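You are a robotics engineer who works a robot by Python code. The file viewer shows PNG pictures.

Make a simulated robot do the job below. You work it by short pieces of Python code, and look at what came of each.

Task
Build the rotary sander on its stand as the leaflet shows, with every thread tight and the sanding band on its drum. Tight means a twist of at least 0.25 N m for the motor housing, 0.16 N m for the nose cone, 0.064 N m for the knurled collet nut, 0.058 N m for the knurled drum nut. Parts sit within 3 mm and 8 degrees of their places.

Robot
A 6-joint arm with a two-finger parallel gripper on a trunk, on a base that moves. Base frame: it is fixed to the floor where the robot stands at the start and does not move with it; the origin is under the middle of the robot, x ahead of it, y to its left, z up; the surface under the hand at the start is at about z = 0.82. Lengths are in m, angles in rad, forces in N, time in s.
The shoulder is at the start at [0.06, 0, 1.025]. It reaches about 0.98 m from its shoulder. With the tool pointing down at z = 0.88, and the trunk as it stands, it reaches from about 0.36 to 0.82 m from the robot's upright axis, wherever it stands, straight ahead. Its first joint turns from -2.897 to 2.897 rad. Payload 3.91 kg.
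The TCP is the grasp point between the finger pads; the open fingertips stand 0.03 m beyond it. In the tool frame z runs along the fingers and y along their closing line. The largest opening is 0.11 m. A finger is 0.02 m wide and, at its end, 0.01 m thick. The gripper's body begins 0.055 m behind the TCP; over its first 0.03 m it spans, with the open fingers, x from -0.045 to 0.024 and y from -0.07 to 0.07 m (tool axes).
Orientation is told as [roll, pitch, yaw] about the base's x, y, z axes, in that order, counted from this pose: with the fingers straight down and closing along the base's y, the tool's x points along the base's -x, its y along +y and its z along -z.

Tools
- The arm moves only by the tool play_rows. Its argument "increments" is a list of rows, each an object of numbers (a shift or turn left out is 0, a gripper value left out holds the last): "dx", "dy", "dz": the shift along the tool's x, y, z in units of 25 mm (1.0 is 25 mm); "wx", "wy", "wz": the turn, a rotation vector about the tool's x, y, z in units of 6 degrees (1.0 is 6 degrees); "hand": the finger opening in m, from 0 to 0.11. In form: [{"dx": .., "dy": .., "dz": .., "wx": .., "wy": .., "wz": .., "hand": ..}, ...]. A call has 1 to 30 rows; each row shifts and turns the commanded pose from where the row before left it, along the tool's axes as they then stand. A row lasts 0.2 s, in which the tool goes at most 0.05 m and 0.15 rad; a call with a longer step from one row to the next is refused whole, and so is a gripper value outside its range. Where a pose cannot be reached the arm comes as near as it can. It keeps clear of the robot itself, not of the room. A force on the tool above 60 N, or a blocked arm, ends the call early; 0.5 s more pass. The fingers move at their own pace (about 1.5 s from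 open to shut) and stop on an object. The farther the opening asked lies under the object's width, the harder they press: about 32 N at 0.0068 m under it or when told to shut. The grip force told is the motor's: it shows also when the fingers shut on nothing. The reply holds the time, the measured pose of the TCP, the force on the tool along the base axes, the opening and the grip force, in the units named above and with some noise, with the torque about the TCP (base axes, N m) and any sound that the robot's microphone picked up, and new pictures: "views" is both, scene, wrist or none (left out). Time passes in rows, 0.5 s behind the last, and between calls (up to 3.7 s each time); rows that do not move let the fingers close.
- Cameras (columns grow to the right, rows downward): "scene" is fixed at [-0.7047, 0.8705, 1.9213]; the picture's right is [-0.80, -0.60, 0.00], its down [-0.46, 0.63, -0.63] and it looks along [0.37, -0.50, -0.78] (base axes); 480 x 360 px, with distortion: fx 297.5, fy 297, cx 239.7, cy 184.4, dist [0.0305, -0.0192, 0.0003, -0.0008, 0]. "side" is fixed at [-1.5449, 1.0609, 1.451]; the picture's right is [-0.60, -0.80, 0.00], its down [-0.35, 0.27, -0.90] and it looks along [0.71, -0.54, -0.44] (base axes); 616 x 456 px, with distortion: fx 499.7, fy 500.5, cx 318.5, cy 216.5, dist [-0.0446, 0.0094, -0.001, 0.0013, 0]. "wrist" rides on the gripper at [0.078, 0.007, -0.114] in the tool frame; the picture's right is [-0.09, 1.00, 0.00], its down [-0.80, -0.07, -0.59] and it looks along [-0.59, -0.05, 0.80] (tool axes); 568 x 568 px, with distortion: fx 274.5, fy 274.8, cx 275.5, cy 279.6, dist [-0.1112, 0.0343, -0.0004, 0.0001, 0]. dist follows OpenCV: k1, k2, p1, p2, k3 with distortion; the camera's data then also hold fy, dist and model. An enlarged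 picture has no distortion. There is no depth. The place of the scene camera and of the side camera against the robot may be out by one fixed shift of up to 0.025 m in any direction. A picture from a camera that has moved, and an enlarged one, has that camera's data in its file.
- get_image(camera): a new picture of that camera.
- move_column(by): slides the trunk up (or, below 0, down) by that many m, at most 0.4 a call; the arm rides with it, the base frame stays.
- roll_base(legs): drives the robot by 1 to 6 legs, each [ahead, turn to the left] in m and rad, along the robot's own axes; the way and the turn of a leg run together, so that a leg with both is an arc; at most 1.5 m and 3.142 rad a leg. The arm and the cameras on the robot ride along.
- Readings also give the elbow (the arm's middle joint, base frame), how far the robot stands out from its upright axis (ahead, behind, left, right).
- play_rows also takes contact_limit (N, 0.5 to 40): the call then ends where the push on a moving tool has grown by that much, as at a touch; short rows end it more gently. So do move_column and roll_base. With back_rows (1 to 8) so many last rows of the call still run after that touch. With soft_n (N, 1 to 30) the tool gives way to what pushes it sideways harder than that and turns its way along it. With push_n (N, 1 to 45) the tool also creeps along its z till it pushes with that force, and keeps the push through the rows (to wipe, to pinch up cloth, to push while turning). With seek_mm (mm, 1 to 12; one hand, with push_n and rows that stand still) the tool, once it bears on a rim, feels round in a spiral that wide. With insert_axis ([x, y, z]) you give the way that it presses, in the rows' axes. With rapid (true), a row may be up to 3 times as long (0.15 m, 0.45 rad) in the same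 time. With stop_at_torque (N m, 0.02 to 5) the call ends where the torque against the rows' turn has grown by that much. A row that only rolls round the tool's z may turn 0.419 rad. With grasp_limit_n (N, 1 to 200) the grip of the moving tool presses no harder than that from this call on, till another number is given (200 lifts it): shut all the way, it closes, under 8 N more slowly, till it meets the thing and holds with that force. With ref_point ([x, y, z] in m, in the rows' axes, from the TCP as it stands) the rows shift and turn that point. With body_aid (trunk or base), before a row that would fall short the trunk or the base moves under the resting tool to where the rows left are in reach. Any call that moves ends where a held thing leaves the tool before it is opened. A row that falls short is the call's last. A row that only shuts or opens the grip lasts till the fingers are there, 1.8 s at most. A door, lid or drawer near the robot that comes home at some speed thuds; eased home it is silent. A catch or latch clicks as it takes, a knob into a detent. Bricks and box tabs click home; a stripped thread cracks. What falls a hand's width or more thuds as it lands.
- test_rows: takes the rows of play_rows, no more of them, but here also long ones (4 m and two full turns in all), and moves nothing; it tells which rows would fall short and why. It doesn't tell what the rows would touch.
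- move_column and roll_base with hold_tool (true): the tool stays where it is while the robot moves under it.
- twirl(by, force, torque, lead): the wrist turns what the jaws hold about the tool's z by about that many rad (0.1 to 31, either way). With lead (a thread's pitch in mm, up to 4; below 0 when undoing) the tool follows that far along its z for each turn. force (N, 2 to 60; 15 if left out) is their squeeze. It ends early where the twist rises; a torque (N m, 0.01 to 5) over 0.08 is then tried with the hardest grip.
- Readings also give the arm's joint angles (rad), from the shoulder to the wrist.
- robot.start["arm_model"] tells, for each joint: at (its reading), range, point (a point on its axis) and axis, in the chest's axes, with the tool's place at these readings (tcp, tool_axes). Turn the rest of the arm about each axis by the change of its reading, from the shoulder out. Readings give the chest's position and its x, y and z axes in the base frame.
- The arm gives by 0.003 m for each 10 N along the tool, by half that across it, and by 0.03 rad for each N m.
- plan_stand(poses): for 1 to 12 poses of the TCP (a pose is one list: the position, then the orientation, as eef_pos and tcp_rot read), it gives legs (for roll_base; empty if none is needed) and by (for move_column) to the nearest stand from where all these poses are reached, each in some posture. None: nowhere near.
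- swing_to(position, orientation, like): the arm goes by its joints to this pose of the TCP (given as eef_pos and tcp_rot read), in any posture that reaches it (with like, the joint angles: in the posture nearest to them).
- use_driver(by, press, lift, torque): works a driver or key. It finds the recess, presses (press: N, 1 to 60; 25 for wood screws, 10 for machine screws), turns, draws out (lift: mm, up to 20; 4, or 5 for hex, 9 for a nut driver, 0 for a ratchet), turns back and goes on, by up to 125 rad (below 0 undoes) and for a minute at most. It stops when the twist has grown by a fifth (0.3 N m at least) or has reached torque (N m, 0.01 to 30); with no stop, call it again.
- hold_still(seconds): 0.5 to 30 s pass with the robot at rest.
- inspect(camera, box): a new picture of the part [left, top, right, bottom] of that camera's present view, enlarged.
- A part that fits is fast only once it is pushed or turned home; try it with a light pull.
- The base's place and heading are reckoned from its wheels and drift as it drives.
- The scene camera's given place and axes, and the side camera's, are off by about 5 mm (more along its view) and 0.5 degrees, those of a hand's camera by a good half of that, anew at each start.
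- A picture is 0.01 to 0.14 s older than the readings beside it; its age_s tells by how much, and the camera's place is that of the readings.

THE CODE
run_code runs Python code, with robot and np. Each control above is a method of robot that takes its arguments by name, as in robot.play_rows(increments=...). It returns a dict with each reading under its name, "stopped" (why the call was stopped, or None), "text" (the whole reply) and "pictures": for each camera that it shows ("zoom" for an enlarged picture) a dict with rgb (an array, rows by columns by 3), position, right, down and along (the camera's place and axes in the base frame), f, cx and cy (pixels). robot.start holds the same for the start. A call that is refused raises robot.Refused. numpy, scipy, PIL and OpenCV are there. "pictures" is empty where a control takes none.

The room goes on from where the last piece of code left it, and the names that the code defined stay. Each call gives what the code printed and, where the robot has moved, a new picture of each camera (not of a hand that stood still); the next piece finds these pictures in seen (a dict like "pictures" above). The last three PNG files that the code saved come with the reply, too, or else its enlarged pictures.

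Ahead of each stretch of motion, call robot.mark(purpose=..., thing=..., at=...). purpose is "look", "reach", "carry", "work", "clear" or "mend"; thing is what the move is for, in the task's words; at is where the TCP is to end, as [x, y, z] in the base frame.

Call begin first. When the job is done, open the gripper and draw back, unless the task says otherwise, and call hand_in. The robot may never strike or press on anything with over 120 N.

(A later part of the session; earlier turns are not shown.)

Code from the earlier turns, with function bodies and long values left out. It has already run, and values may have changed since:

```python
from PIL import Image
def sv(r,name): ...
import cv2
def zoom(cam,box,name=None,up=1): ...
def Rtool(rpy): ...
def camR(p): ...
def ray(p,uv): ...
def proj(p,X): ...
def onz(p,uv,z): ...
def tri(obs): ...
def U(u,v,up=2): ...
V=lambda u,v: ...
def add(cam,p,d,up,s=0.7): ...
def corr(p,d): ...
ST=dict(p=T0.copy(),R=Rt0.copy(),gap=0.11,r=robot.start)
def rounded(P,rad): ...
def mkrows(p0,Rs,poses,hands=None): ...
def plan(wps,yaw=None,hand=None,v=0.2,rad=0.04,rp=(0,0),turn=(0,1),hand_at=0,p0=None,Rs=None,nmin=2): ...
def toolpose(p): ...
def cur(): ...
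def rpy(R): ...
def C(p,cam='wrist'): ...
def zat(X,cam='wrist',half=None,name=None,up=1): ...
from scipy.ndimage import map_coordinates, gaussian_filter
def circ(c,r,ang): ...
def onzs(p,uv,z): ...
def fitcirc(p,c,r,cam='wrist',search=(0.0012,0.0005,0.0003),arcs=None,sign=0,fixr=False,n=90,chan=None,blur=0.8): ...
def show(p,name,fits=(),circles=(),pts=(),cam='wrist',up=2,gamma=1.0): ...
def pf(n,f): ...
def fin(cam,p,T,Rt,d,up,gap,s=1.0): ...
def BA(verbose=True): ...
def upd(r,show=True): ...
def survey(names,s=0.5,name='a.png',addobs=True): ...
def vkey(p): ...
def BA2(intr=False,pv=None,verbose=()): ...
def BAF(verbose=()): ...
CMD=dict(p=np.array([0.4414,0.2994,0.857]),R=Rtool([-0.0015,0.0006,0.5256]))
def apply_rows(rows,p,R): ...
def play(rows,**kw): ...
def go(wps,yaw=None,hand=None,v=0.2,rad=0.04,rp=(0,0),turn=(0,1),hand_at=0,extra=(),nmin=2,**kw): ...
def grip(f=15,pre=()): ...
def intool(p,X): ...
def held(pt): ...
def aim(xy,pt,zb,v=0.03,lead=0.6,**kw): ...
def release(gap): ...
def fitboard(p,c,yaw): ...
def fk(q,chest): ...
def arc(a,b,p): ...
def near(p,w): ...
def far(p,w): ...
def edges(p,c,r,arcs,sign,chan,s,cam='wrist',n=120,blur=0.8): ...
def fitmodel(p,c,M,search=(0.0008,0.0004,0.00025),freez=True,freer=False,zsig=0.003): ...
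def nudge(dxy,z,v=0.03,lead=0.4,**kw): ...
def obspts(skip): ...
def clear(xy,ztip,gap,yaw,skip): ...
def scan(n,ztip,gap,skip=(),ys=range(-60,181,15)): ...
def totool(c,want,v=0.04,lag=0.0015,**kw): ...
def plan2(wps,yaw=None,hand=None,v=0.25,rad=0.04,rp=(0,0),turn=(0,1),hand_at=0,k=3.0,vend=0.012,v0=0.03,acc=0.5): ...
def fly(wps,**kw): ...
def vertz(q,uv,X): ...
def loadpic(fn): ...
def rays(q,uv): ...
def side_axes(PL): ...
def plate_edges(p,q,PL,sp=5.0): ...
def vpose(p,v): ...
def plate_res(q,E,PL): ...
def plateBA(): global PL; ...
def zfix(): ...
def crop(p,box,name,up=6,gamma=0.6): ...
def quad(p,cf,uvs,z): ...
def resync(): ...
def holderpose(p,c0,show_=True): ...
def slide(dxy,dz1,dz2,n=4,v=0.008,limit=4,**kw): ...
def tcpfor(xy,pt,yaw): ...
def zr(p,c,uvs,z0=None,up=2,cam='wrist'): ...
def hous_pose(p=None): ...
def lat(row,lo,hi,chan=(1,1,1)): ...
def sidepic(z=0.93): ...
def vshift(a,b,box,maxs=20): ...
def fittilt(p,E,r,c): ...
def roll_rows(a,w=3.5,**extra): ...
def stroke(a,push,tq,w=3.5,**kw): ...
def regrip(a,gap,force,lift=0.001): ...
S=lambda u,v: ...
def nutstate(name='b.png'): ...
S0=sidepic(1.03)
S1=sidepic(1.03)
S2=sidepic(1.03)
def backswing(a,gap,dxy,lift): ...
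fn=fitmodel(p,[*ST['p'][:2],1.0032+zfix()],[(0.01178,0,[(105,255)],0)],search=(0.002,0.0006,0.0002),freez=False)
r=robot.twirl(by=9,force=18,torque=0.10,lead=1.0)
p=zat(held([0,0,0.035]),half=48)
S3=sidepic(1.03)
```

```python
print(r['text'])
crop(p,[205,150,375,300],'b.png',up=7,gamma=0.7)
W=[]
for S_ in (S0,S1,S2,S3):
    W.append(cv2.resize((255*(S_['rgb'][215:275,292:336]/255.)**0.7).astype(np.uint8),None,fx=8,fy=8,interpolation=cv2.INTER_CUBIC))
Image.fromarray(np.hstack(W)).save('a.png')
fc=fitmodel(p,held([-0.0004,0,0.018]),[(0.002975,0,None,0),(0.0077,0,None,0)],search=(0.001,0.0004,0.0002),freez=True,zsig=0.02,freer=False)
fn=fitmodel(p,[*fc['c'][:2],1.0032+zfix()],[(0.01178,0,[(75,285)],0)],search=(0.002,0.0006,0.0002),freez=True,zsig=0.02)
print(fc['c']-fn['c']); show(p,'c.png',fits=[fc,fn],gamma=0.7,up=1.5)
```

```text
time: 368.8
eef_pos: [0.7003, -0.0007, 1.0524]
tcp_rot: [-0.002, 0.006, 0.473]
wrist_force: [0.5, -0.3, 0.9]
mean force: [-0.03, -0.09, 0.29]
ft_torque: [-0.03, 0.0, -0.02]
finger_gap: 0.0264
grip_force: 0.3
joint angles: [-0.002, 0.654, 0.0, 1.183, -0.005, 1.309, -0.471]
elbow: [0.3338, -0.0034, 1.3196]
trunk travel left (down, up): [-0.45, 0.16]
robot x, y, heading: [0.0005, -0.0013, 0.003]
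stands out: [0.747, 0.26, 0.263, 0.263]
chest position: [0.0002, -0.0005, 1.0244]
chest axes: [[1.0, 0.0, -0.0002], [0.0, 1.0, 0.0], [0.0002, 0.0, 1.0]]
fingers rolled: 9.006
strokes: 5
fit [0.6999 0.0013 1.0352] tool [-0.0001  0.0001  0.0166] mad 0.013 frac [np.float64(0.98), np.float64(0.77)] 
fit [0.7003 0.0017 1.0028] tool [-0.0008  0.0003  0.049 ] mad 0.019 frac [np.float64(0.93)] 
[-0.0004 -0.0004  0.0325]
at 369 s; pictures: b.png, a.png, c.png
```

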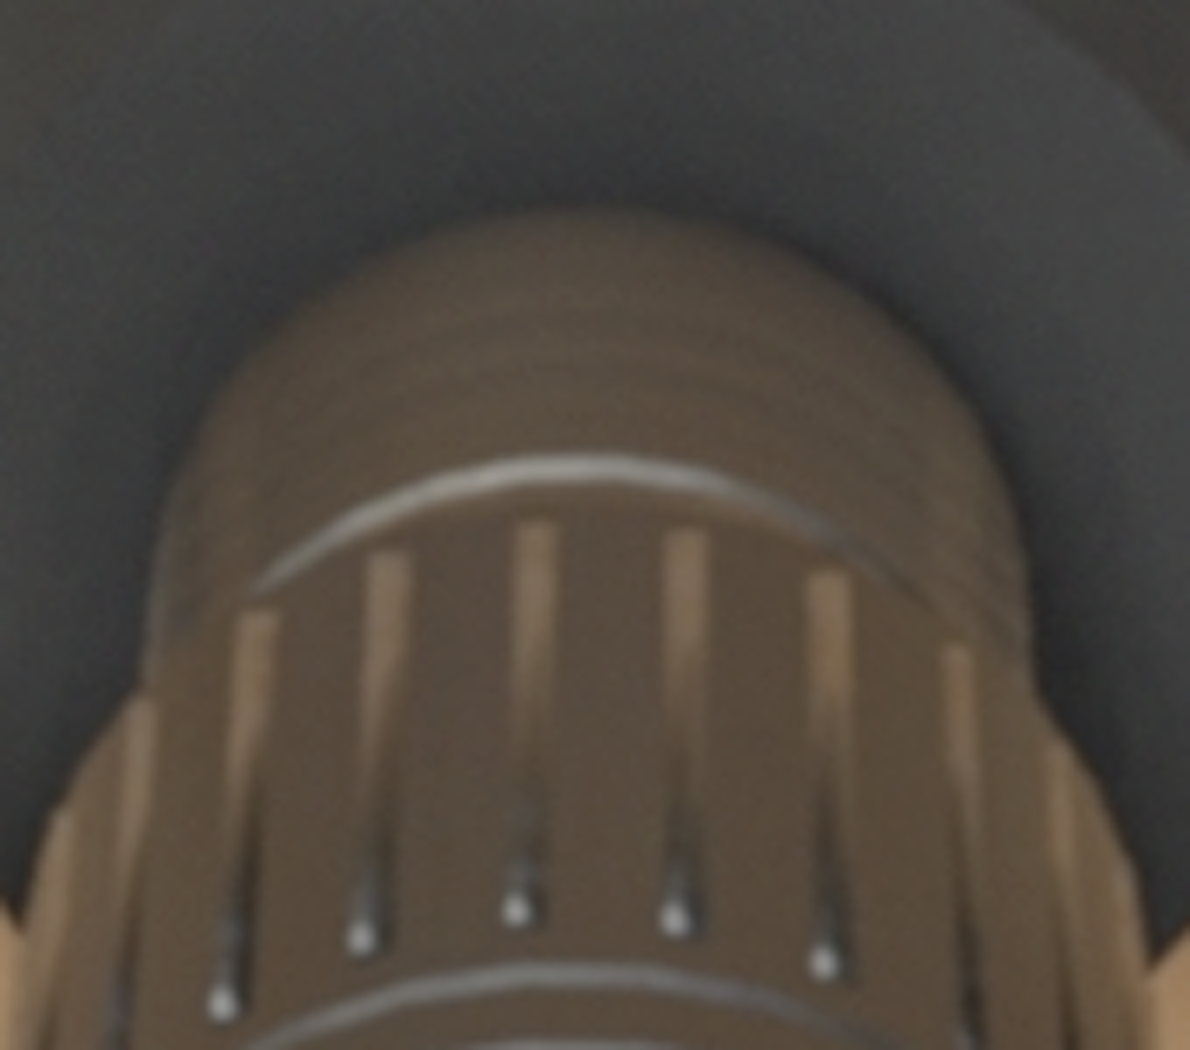

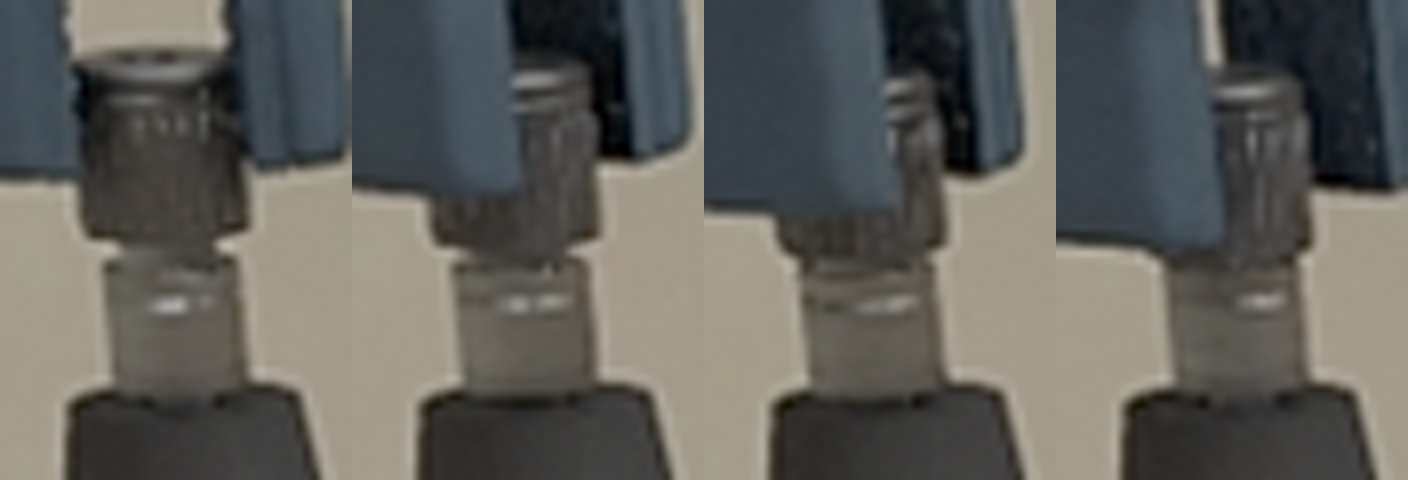

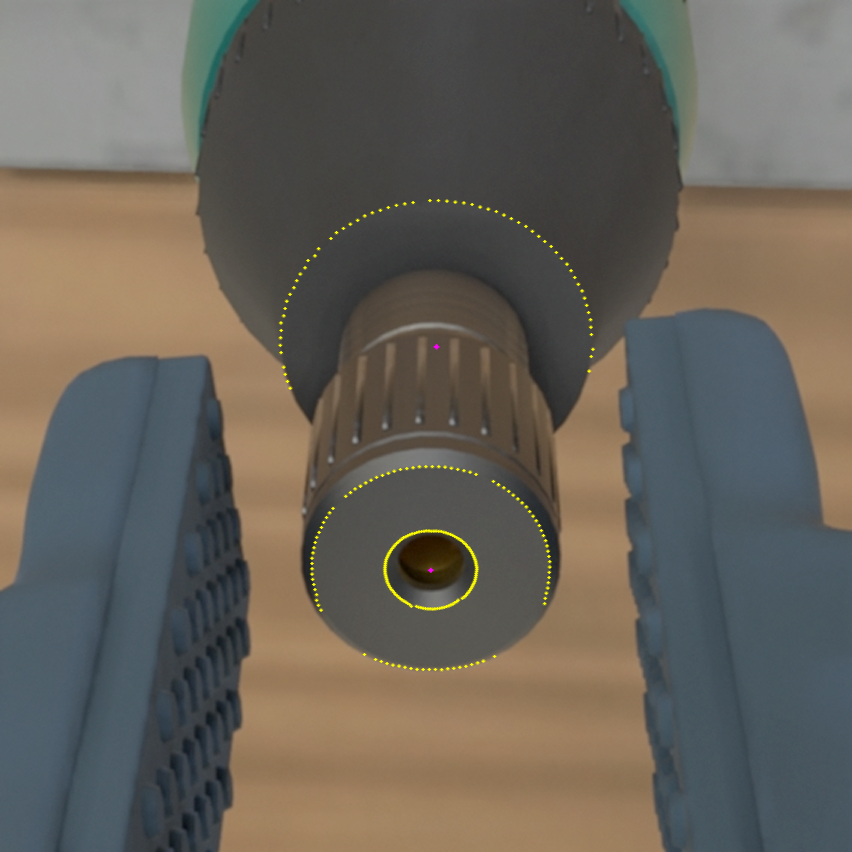

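```python
CMD['R']=Rtool([-0.0015,0.004,0.4735]); resync()
robot.mark(purpose='work',thing='collet nut',at=[0.7008,0.0018,1.052])
r=grip(32)
pa=zat(held([0,0,0.035]),half=48); y0=rpy(ST['R'])[2]
r=play([dict(wz=0.3)]*12,stop_at_torque=0.10); print('turned',y0-rpy(ST['R'])[2])
pb=zat(held([0,0,0.035]),half=48)
def two(pa,pb,box,name,up=3.5,gamma=0.7):
    W=[cv2.resize((255*(x['rgb'][box[1]:box[3],box[0]:box[2]]/255.)**gamma).astype(np.uint8),None,fx=up,fy=up,interpolation=cv2.INTER_CUBIC) for x in (pa,pb)]
    Image.fromarray(np.hstack(W)).save(name)
two(pa,pb,[190,120,390,460],'b.png')
```

```text
t 369.6 TCP [0.7005 0.0015 1.0527] rpy [-0.0032  0.005   0.4726] | eef [0.6981, -0.0013, 1.0532] F [-0.6, -0.9, 1.1] T [0.03, 0.02, 0.02] gap 0.0163 grip 31.6 stop None
  >> mean force: [-0.05, -0.11, -0.08]
   err mm [0.0425 1.9004 1.6415] cmd rpy [-0.0015  0.004   0.4735]
t 372.4 TCP [0.7011 0.0016 1.0538] rpy [-0.0013  0.0042  0.1009] | eef [0.7006, -0.0004, 1.0545] F [-0.2, -0.2, 0.5] T [-0.01, -0.01, 0.02] gap 0.0163 grip 32.3 stop None
   err mm [0.6368 2.0217 2.6887] cmd rpy [-0.0029  0.0032  0.0965]
turned 0.3717175462620148
at 372 s; pictures: scene, wrist, side, b.png
```

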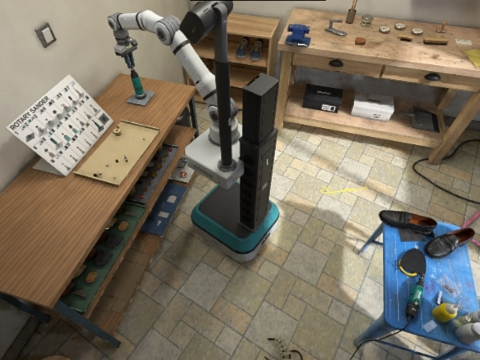

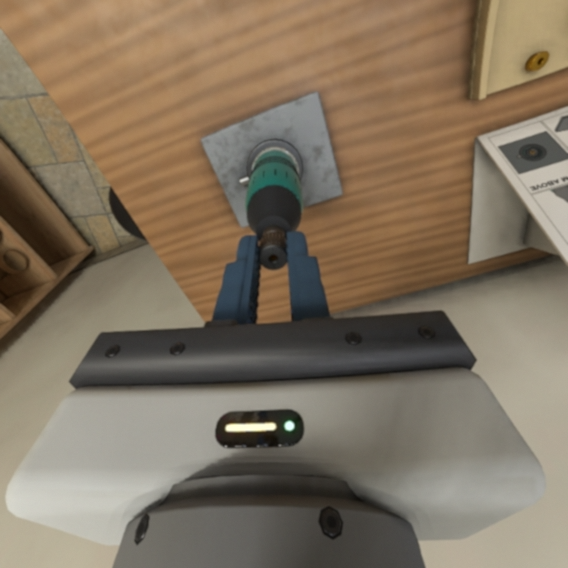

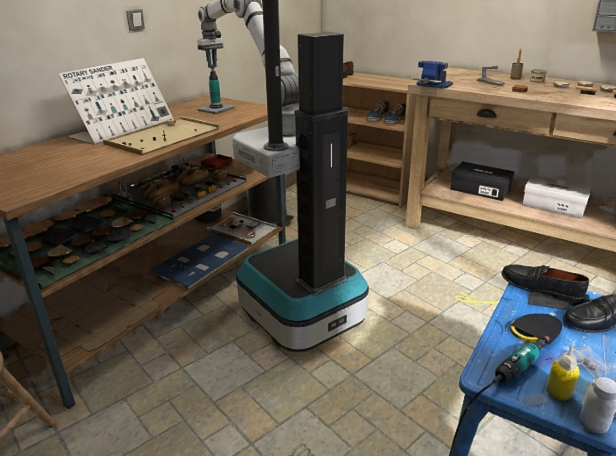

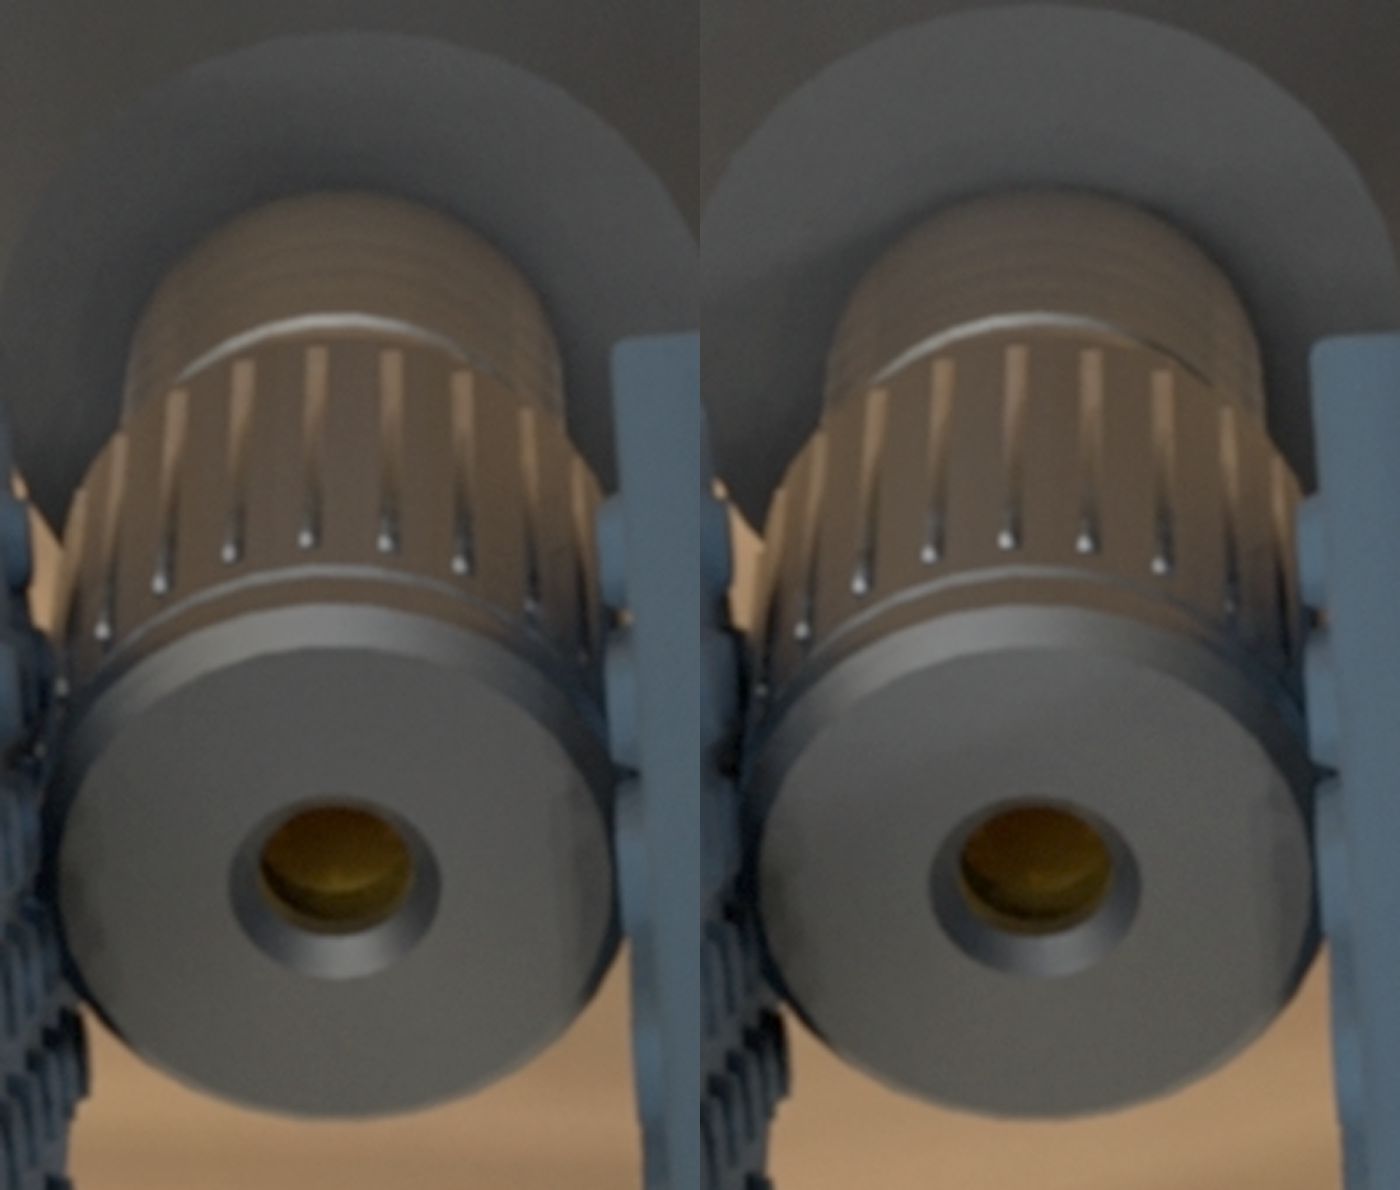

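```python
robot.mark(purpose='mend',thing='armature',at=[0.7008,0.0018,1.051])
Sa=sidepic(1.03)
r=robot.play_rows(increments=[dict()]*6,push_n=12); upd(r)
pc=zat(held([0,0,0.035]),half=48); Sb=sidepic(1.03)
two(pb,pc,[190,100,390,460],'b.png')
two(Sa,Sb,[285,205,345,280],'a.png',up=11)
```

```text
t 373.8 TCP [0.7    0.0021 1.0535] rpy [-0.0025 -0.001   0.0977] | eef [0.7002, 0.0003, 1.0535] F [-0.8, 0.2, 12.2] T [-0.01, 0.02, -0.01] gap 0.0163 grip 31.9 stop None
  >> mean force: [-0.06, 0.08, 10.14]
at 374 s; pictures: scene, wrist, side, b.png, a.png
```

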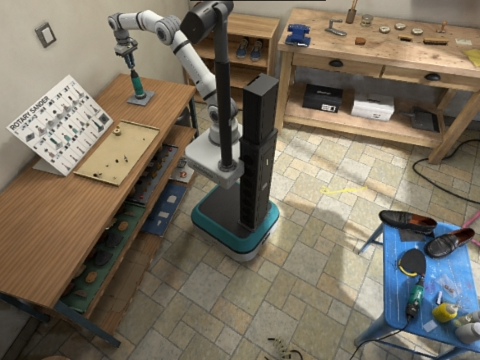

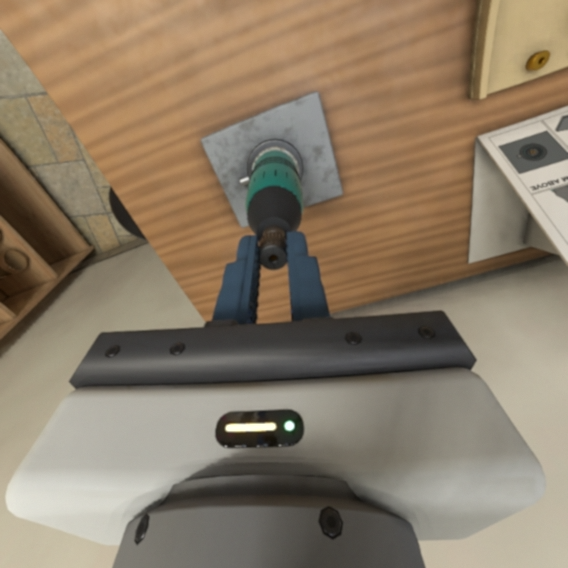

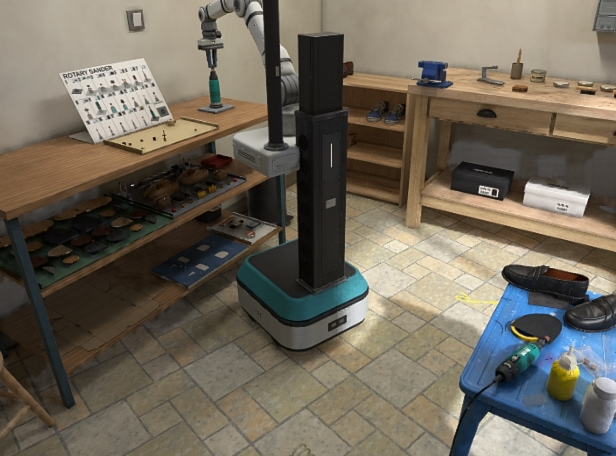

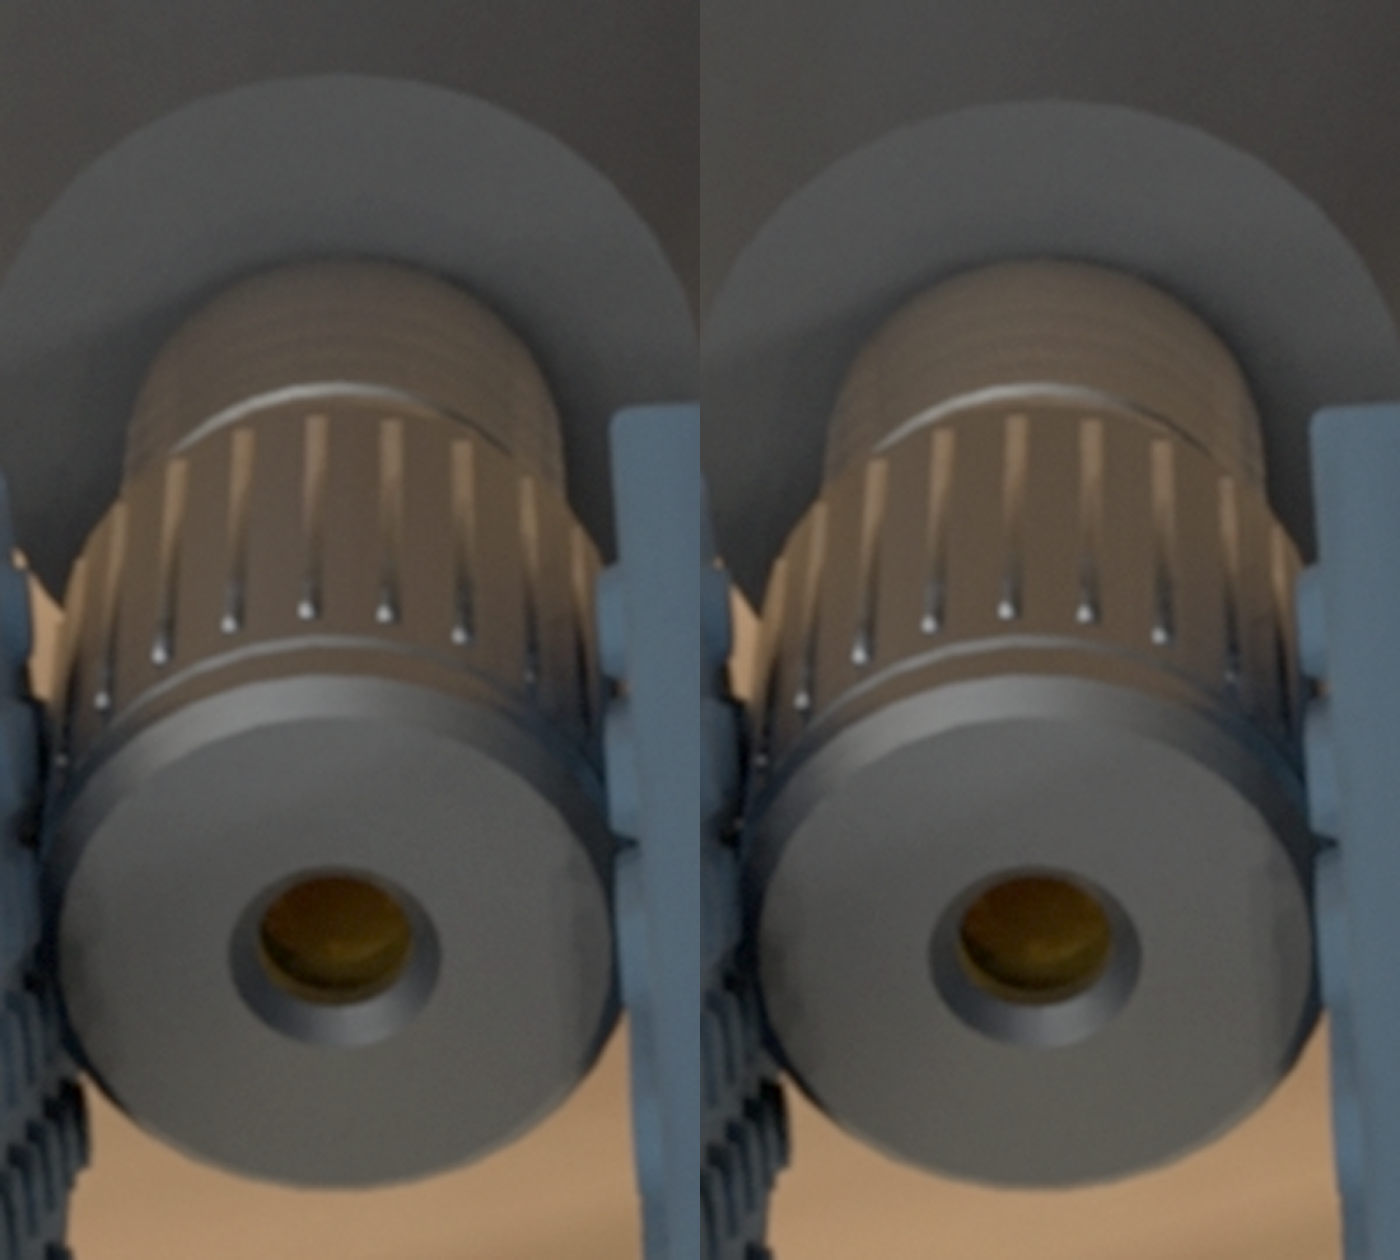

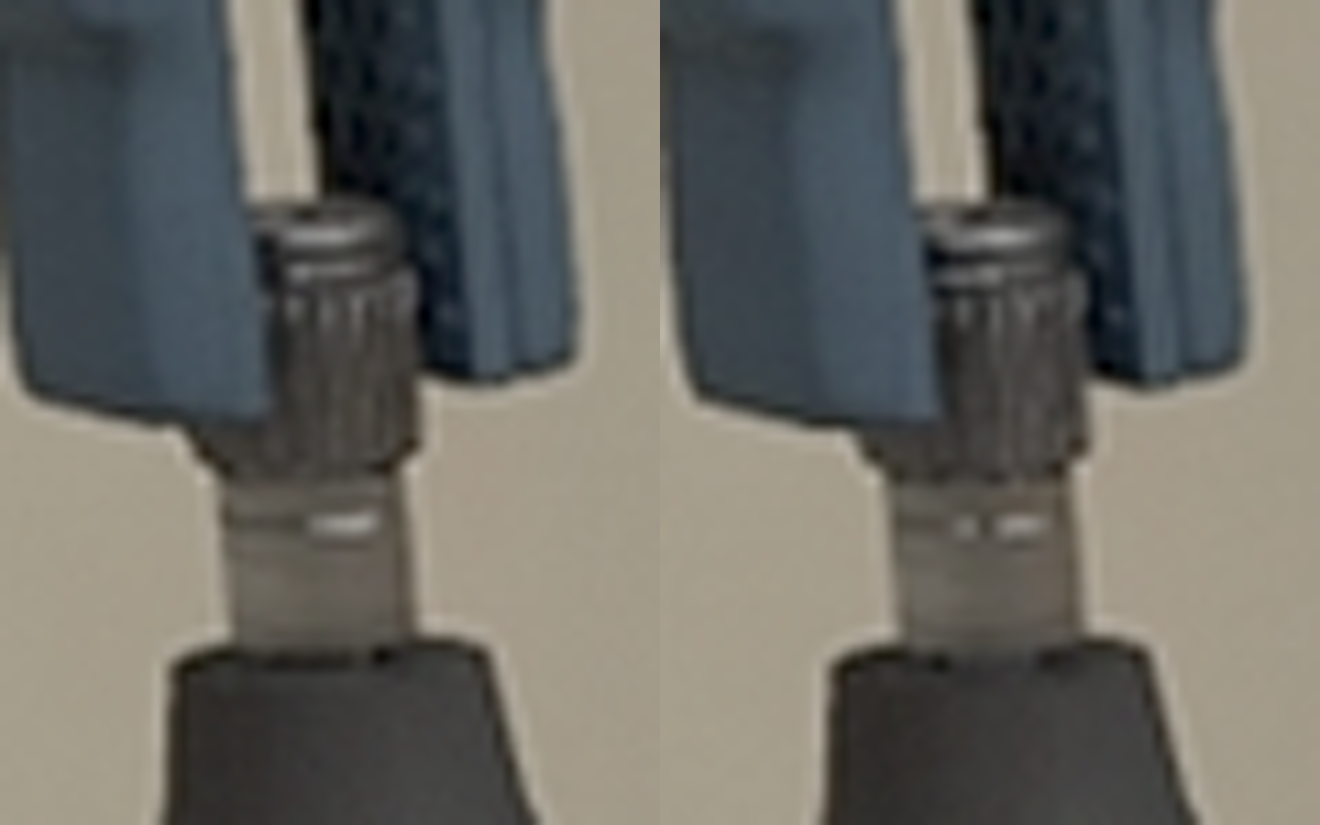

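```python
def ridge(pp,x0=245,x1=335,y0=200,y1=236):
    g=gaussian_filter(pp['rgb'][...,2].astype(float),0.8); ys=[];hs=[]
    for x in range(x0,x1):
        yc=int(round(212+(x-287)**2/110)); v=g[yc-7:yc+6,x]; i=np.argmax(v[1:-1])+1; a,b,c=v[i-1:i+2]; ys.append(yc-7+i+0.5*(a-c)/(a-2*b+c)); hs.append(b)
    return np.arange(x0,x1),np.array(ys),np.array(hs)
import PIL.ImageDraw as ID
im=Image.new('RGB',(1000,700),'white'); dr=ID.Draw(im)
for k,(pp,col) in enumerate(zip((pa,pb,pc),('red','green','blue'))):
    x,y,h=ridge(pp,250,320); co=np.polyfit(x-287,y,2); res=y-np.polyval(np.polyfit(x-287,y,4),x-287); print(col,co,'mean y',y.mean())
    dr.line([(float((a-250)*14),float(200+b*500)) for a,b in zip(x,res)],fill=col,width=2); dr.line([(float((a-250)*14),float(700-b*2.5)) for a,b in zip(x,h)],fill=col,width=2)
im.save('a.png')
def enh(pp,box=(215,160,365,250),up=8):
    g=pp['rgb'][box[1]:box[3],box[0]:box[2]].astype(float).mean(-1); g=gaussian_filter(g,1.0)-gaussian_filter(g,6); return cv2.resize(np.clip(128+g*25,0,255).astype(np.uint8),None,fx=up,fy=up,interpolation=cv2.INTER_CUBIC)
Image.fromarray(np.vstack([enh(pa,up=6),enh(pb,up=6)])).save('b.png')
```

```text
red [  0.0074  -0.0002 210.8609] mean y 213.91188707504412
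green [  0.0074   0.0045 210.5357] mean y 213.58991056162586
blue [  0.0086   0.0363 210.5941] mean y 214.08203153408297
at 374 s; pictures: a.png, b.png
```

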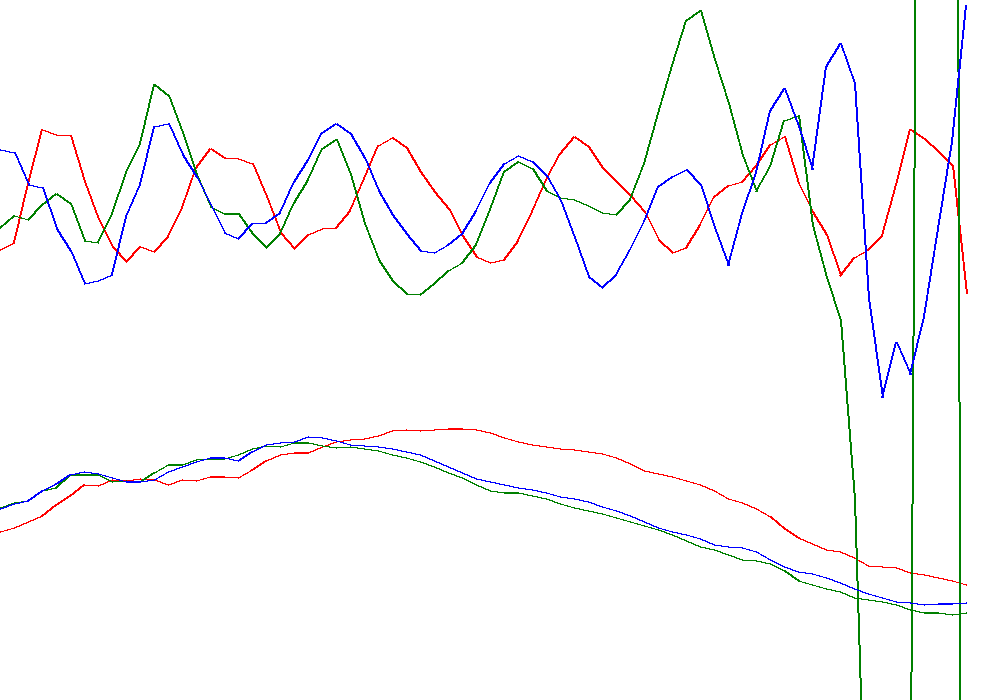

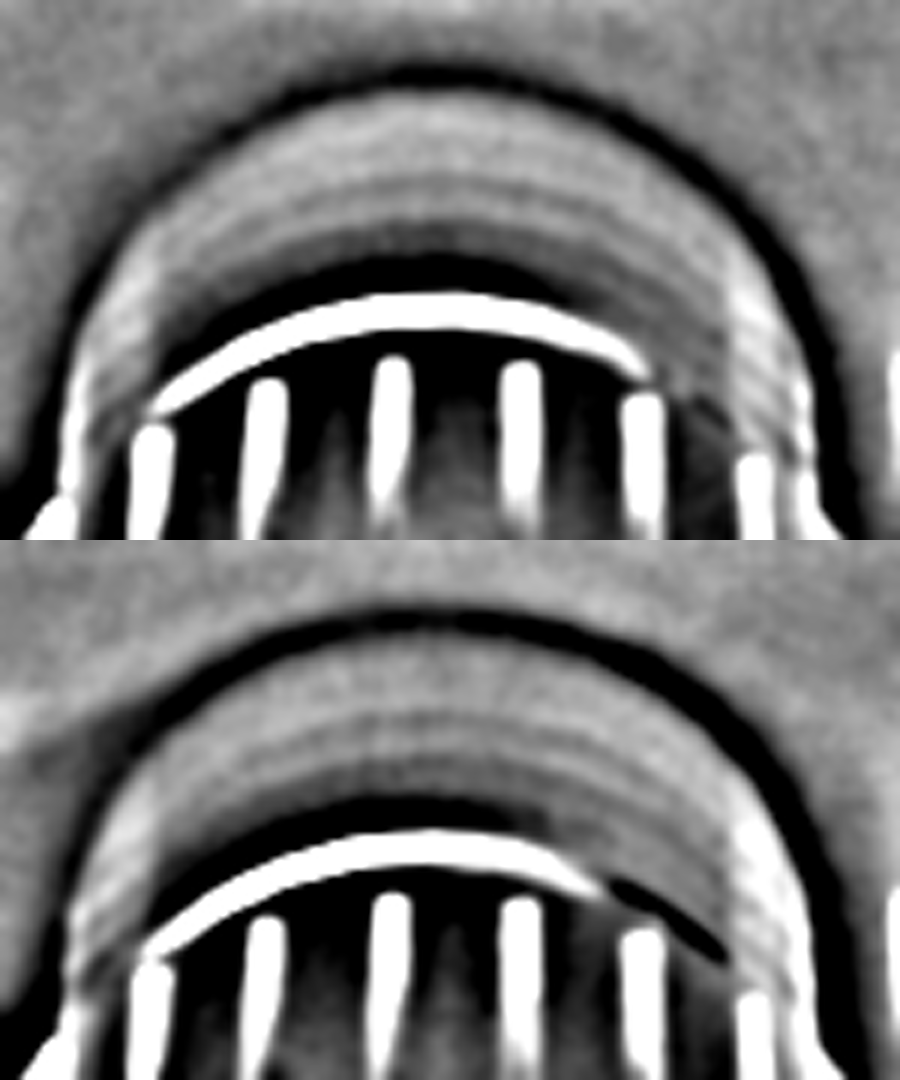

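```python
robot.mark(purpose='work',thing='collet nut',at=[0.7008,0.0018,1.052])
CMD['R']=Rtool([0,0,0.0975]); y0=rpy(ST['R'])[2]
r=stroke(2.75,15,0.09,w=1.5); print('turned',y0-rpy(ST['R'])[2])
pd=zat(held([0,0,0.035]),half=48)
two(pc,pd,[190,100,390,460],'b.png')
Image.fromarray(np.vstack([enh(pc,up=6),enh(pd,up=6)])).save('a.png')
```

```text
t 378.4 TCP [0.7015 0.0034 1.0496] rpy [ 0.0066 -0.0017 -2.6514] | eef [0.6997, 0.0011, 1.0501] F [-0.3, 0.9, 13.5] T [-0.01, 0.01, 0.03] gap 0.0159 grip 32.0 stop None
turned 2.749153205008538
at 378 s; pictures: scene, wrist, side, b.png, a.png
```

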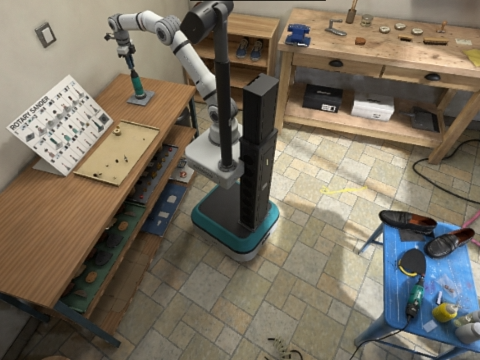

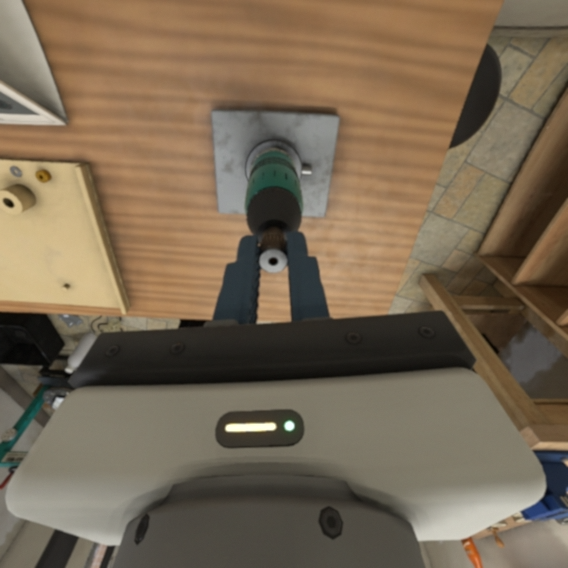

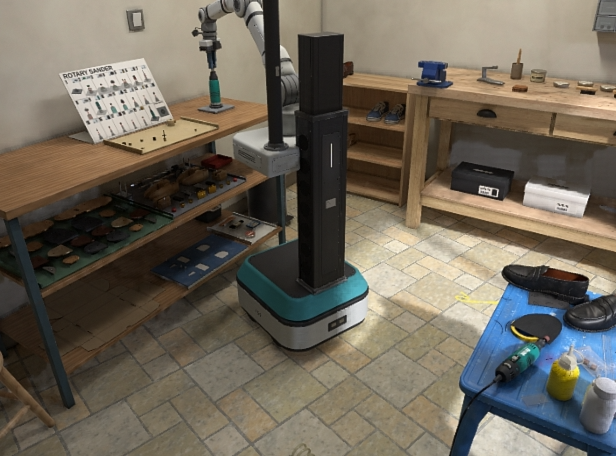

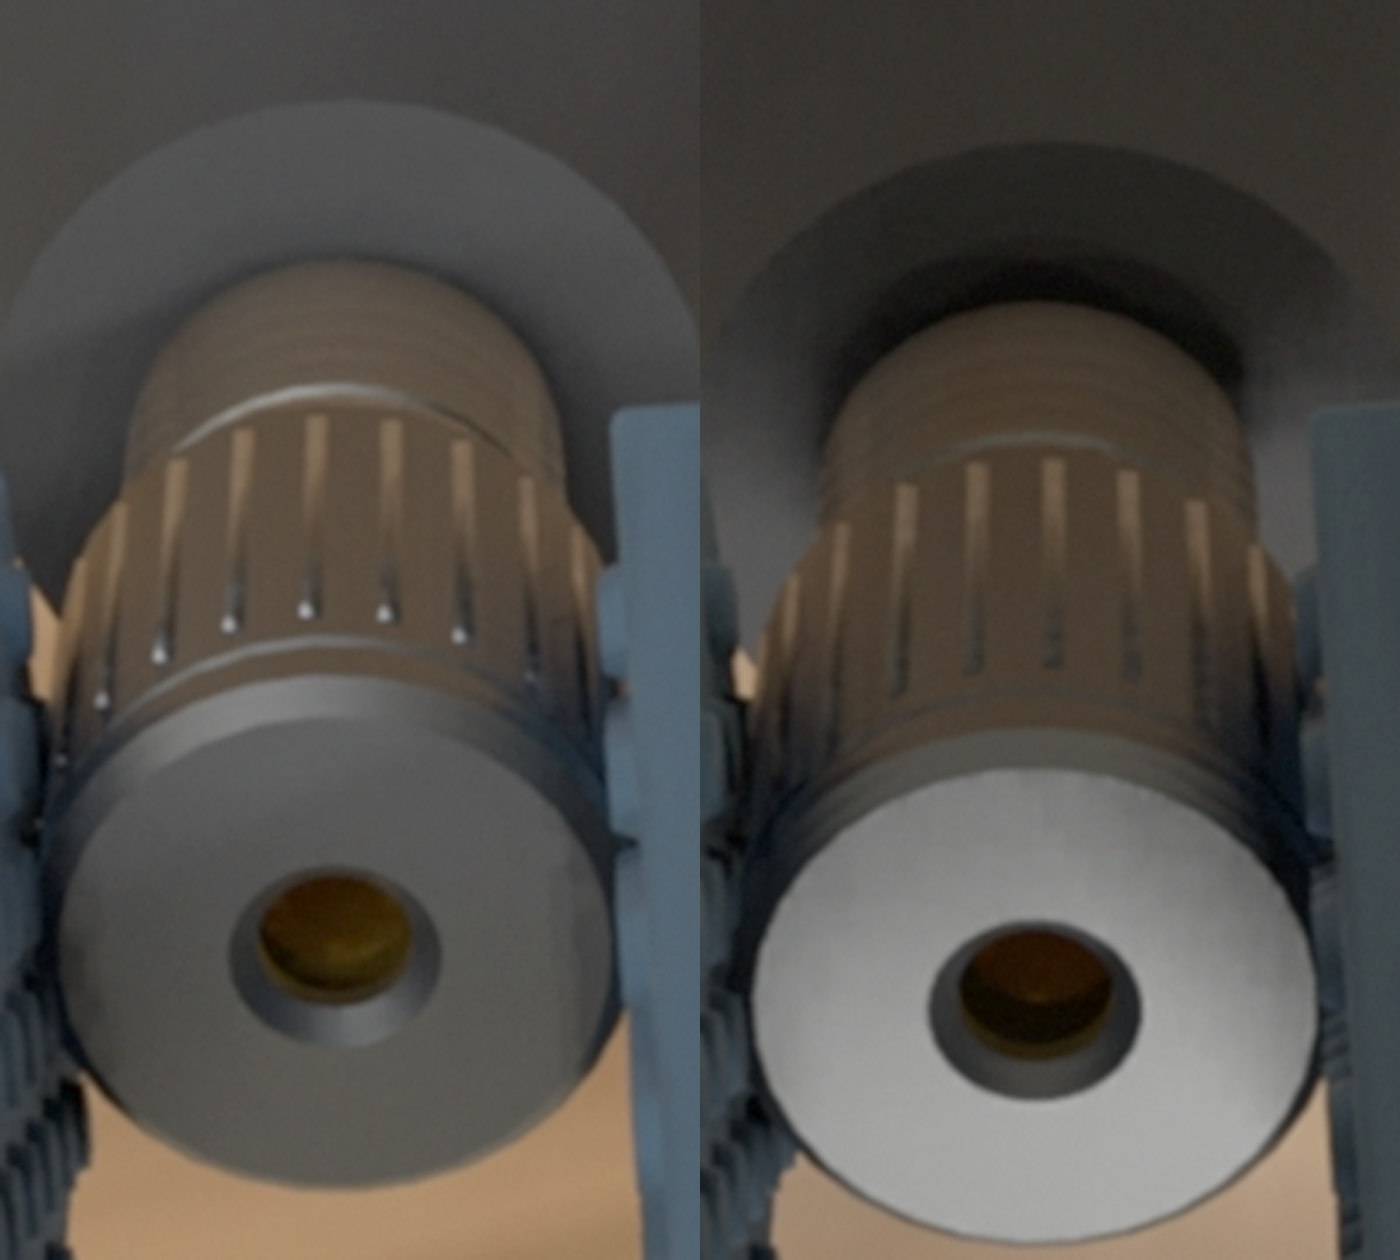

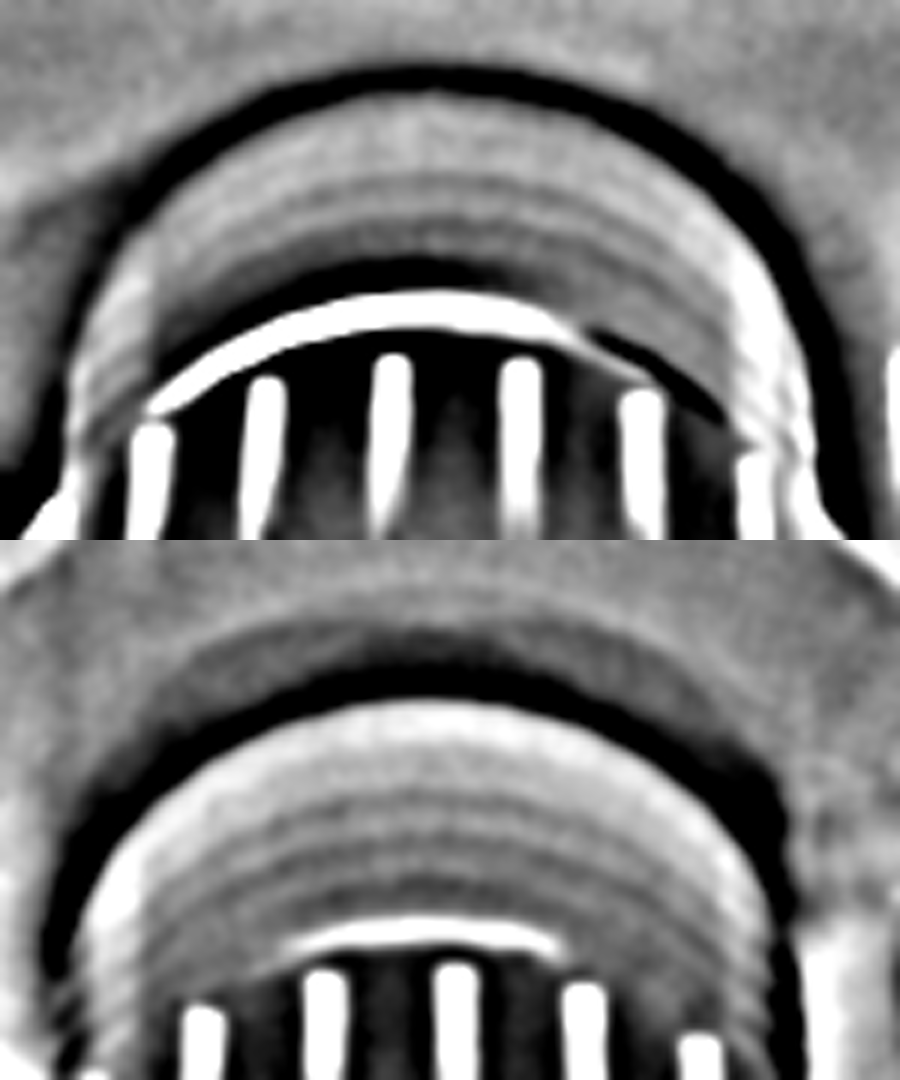

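```python
def regrip2(a,gap,force,unload,lift,dxy=(0,0)):
    R=CMD['R']; d=R.T@np.array([dxy[0],dxy[1],0])/0.025
    rr=roll_rows(-a,3.95); rr[0].update(dx=float(d[0]),dy=float(d[1]),dz=-lift/0.025); rr[0]['wz']=max(rr[0]['wz'],-1.4)
    return play([dict(dz=-unload/0.025/2)]*2+[dict(hand=gap)]+rr+[dict(),dict(hand=0.0)],grasp_limit_n=force)
fn=fitmodel(pd,[*ST['p'][:2],1.0032+zfix()],[(0.01178,0,[(105,255)],0)],search=(0.002,0.0006,0.0002),freez=False); print('nose-TCP',1000*(fn['c']-ST['p']))
r=regrip2(5.4,0.025,32,0.0038,0.0032)
pa=zat(held([0,0,0.035]),half=48); y0=rpy(ST['R'])[2]
fn=fitmodel(pa,[*ST['p'][:2],1.0032+zfix()],[(0.01178,0,[(105,255)],0)],search=(0.002,0.0006,0.0002),freez=False); print('nose-TCP',1000*(fn['c']-ST['p']))
r=stroke(5.4,6,0.07,w=2.0); print('turned',y0-rpy(ST['R'])[2])
pb=zat(held([0,0,0.035]),half=48)
two(pa,pb,[190,100,390,460],'b.png')
Sb=sidepic(1.03); two(Sa,Sb,[285,205,345,280],'a.png',up=11)
```

```text
fit [0.7014 0.0026 1.0031] tool [-0.0004  0.0003  0.0464] mad 0.018 frac [np.float64(0.94)] 
nose-TCP [ -0.1346  -0.7737 -46.4455]
t 383.4 TCP [0.7003 0.0008 1.0497] rpy [0.0026 0.0002 2.7485] | eef [0.7003, -0.0001, 1.0498] F [0.1, 0.1, -0.7] T [-0.03, 0.03, 0.01] gap 0.0166 grip 31.9 stop None
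  >> mean force: [-0.32, -0.11, -0.25]
   err mm [-0.205   1.2448 -2.4276] cmd rpy [0.     0.     2.7475]
fit [0.6999 0.0012 1.0033] tool [-0.0005 -0.0003  0.0463] mad 0.025 frac [np.float64(1.0)] 
nose-TCP [ -0.3543   0.3624 -46.3317]
t 391.0 TCP [0.7006 0.0015 1.049 ] rpy [ 0.0042 -0.0008 -2.6559] | eef [0.7001, -0.0004, 1.0501] F [-0.4, 0.1, 7.1] T [0.0, -0.02, 0.02] gap 0.0165 grip 31.9 stop None
turned 5.404426599944646
at 391 s; pictures: scene, wrist, side, b.png, a.png
```

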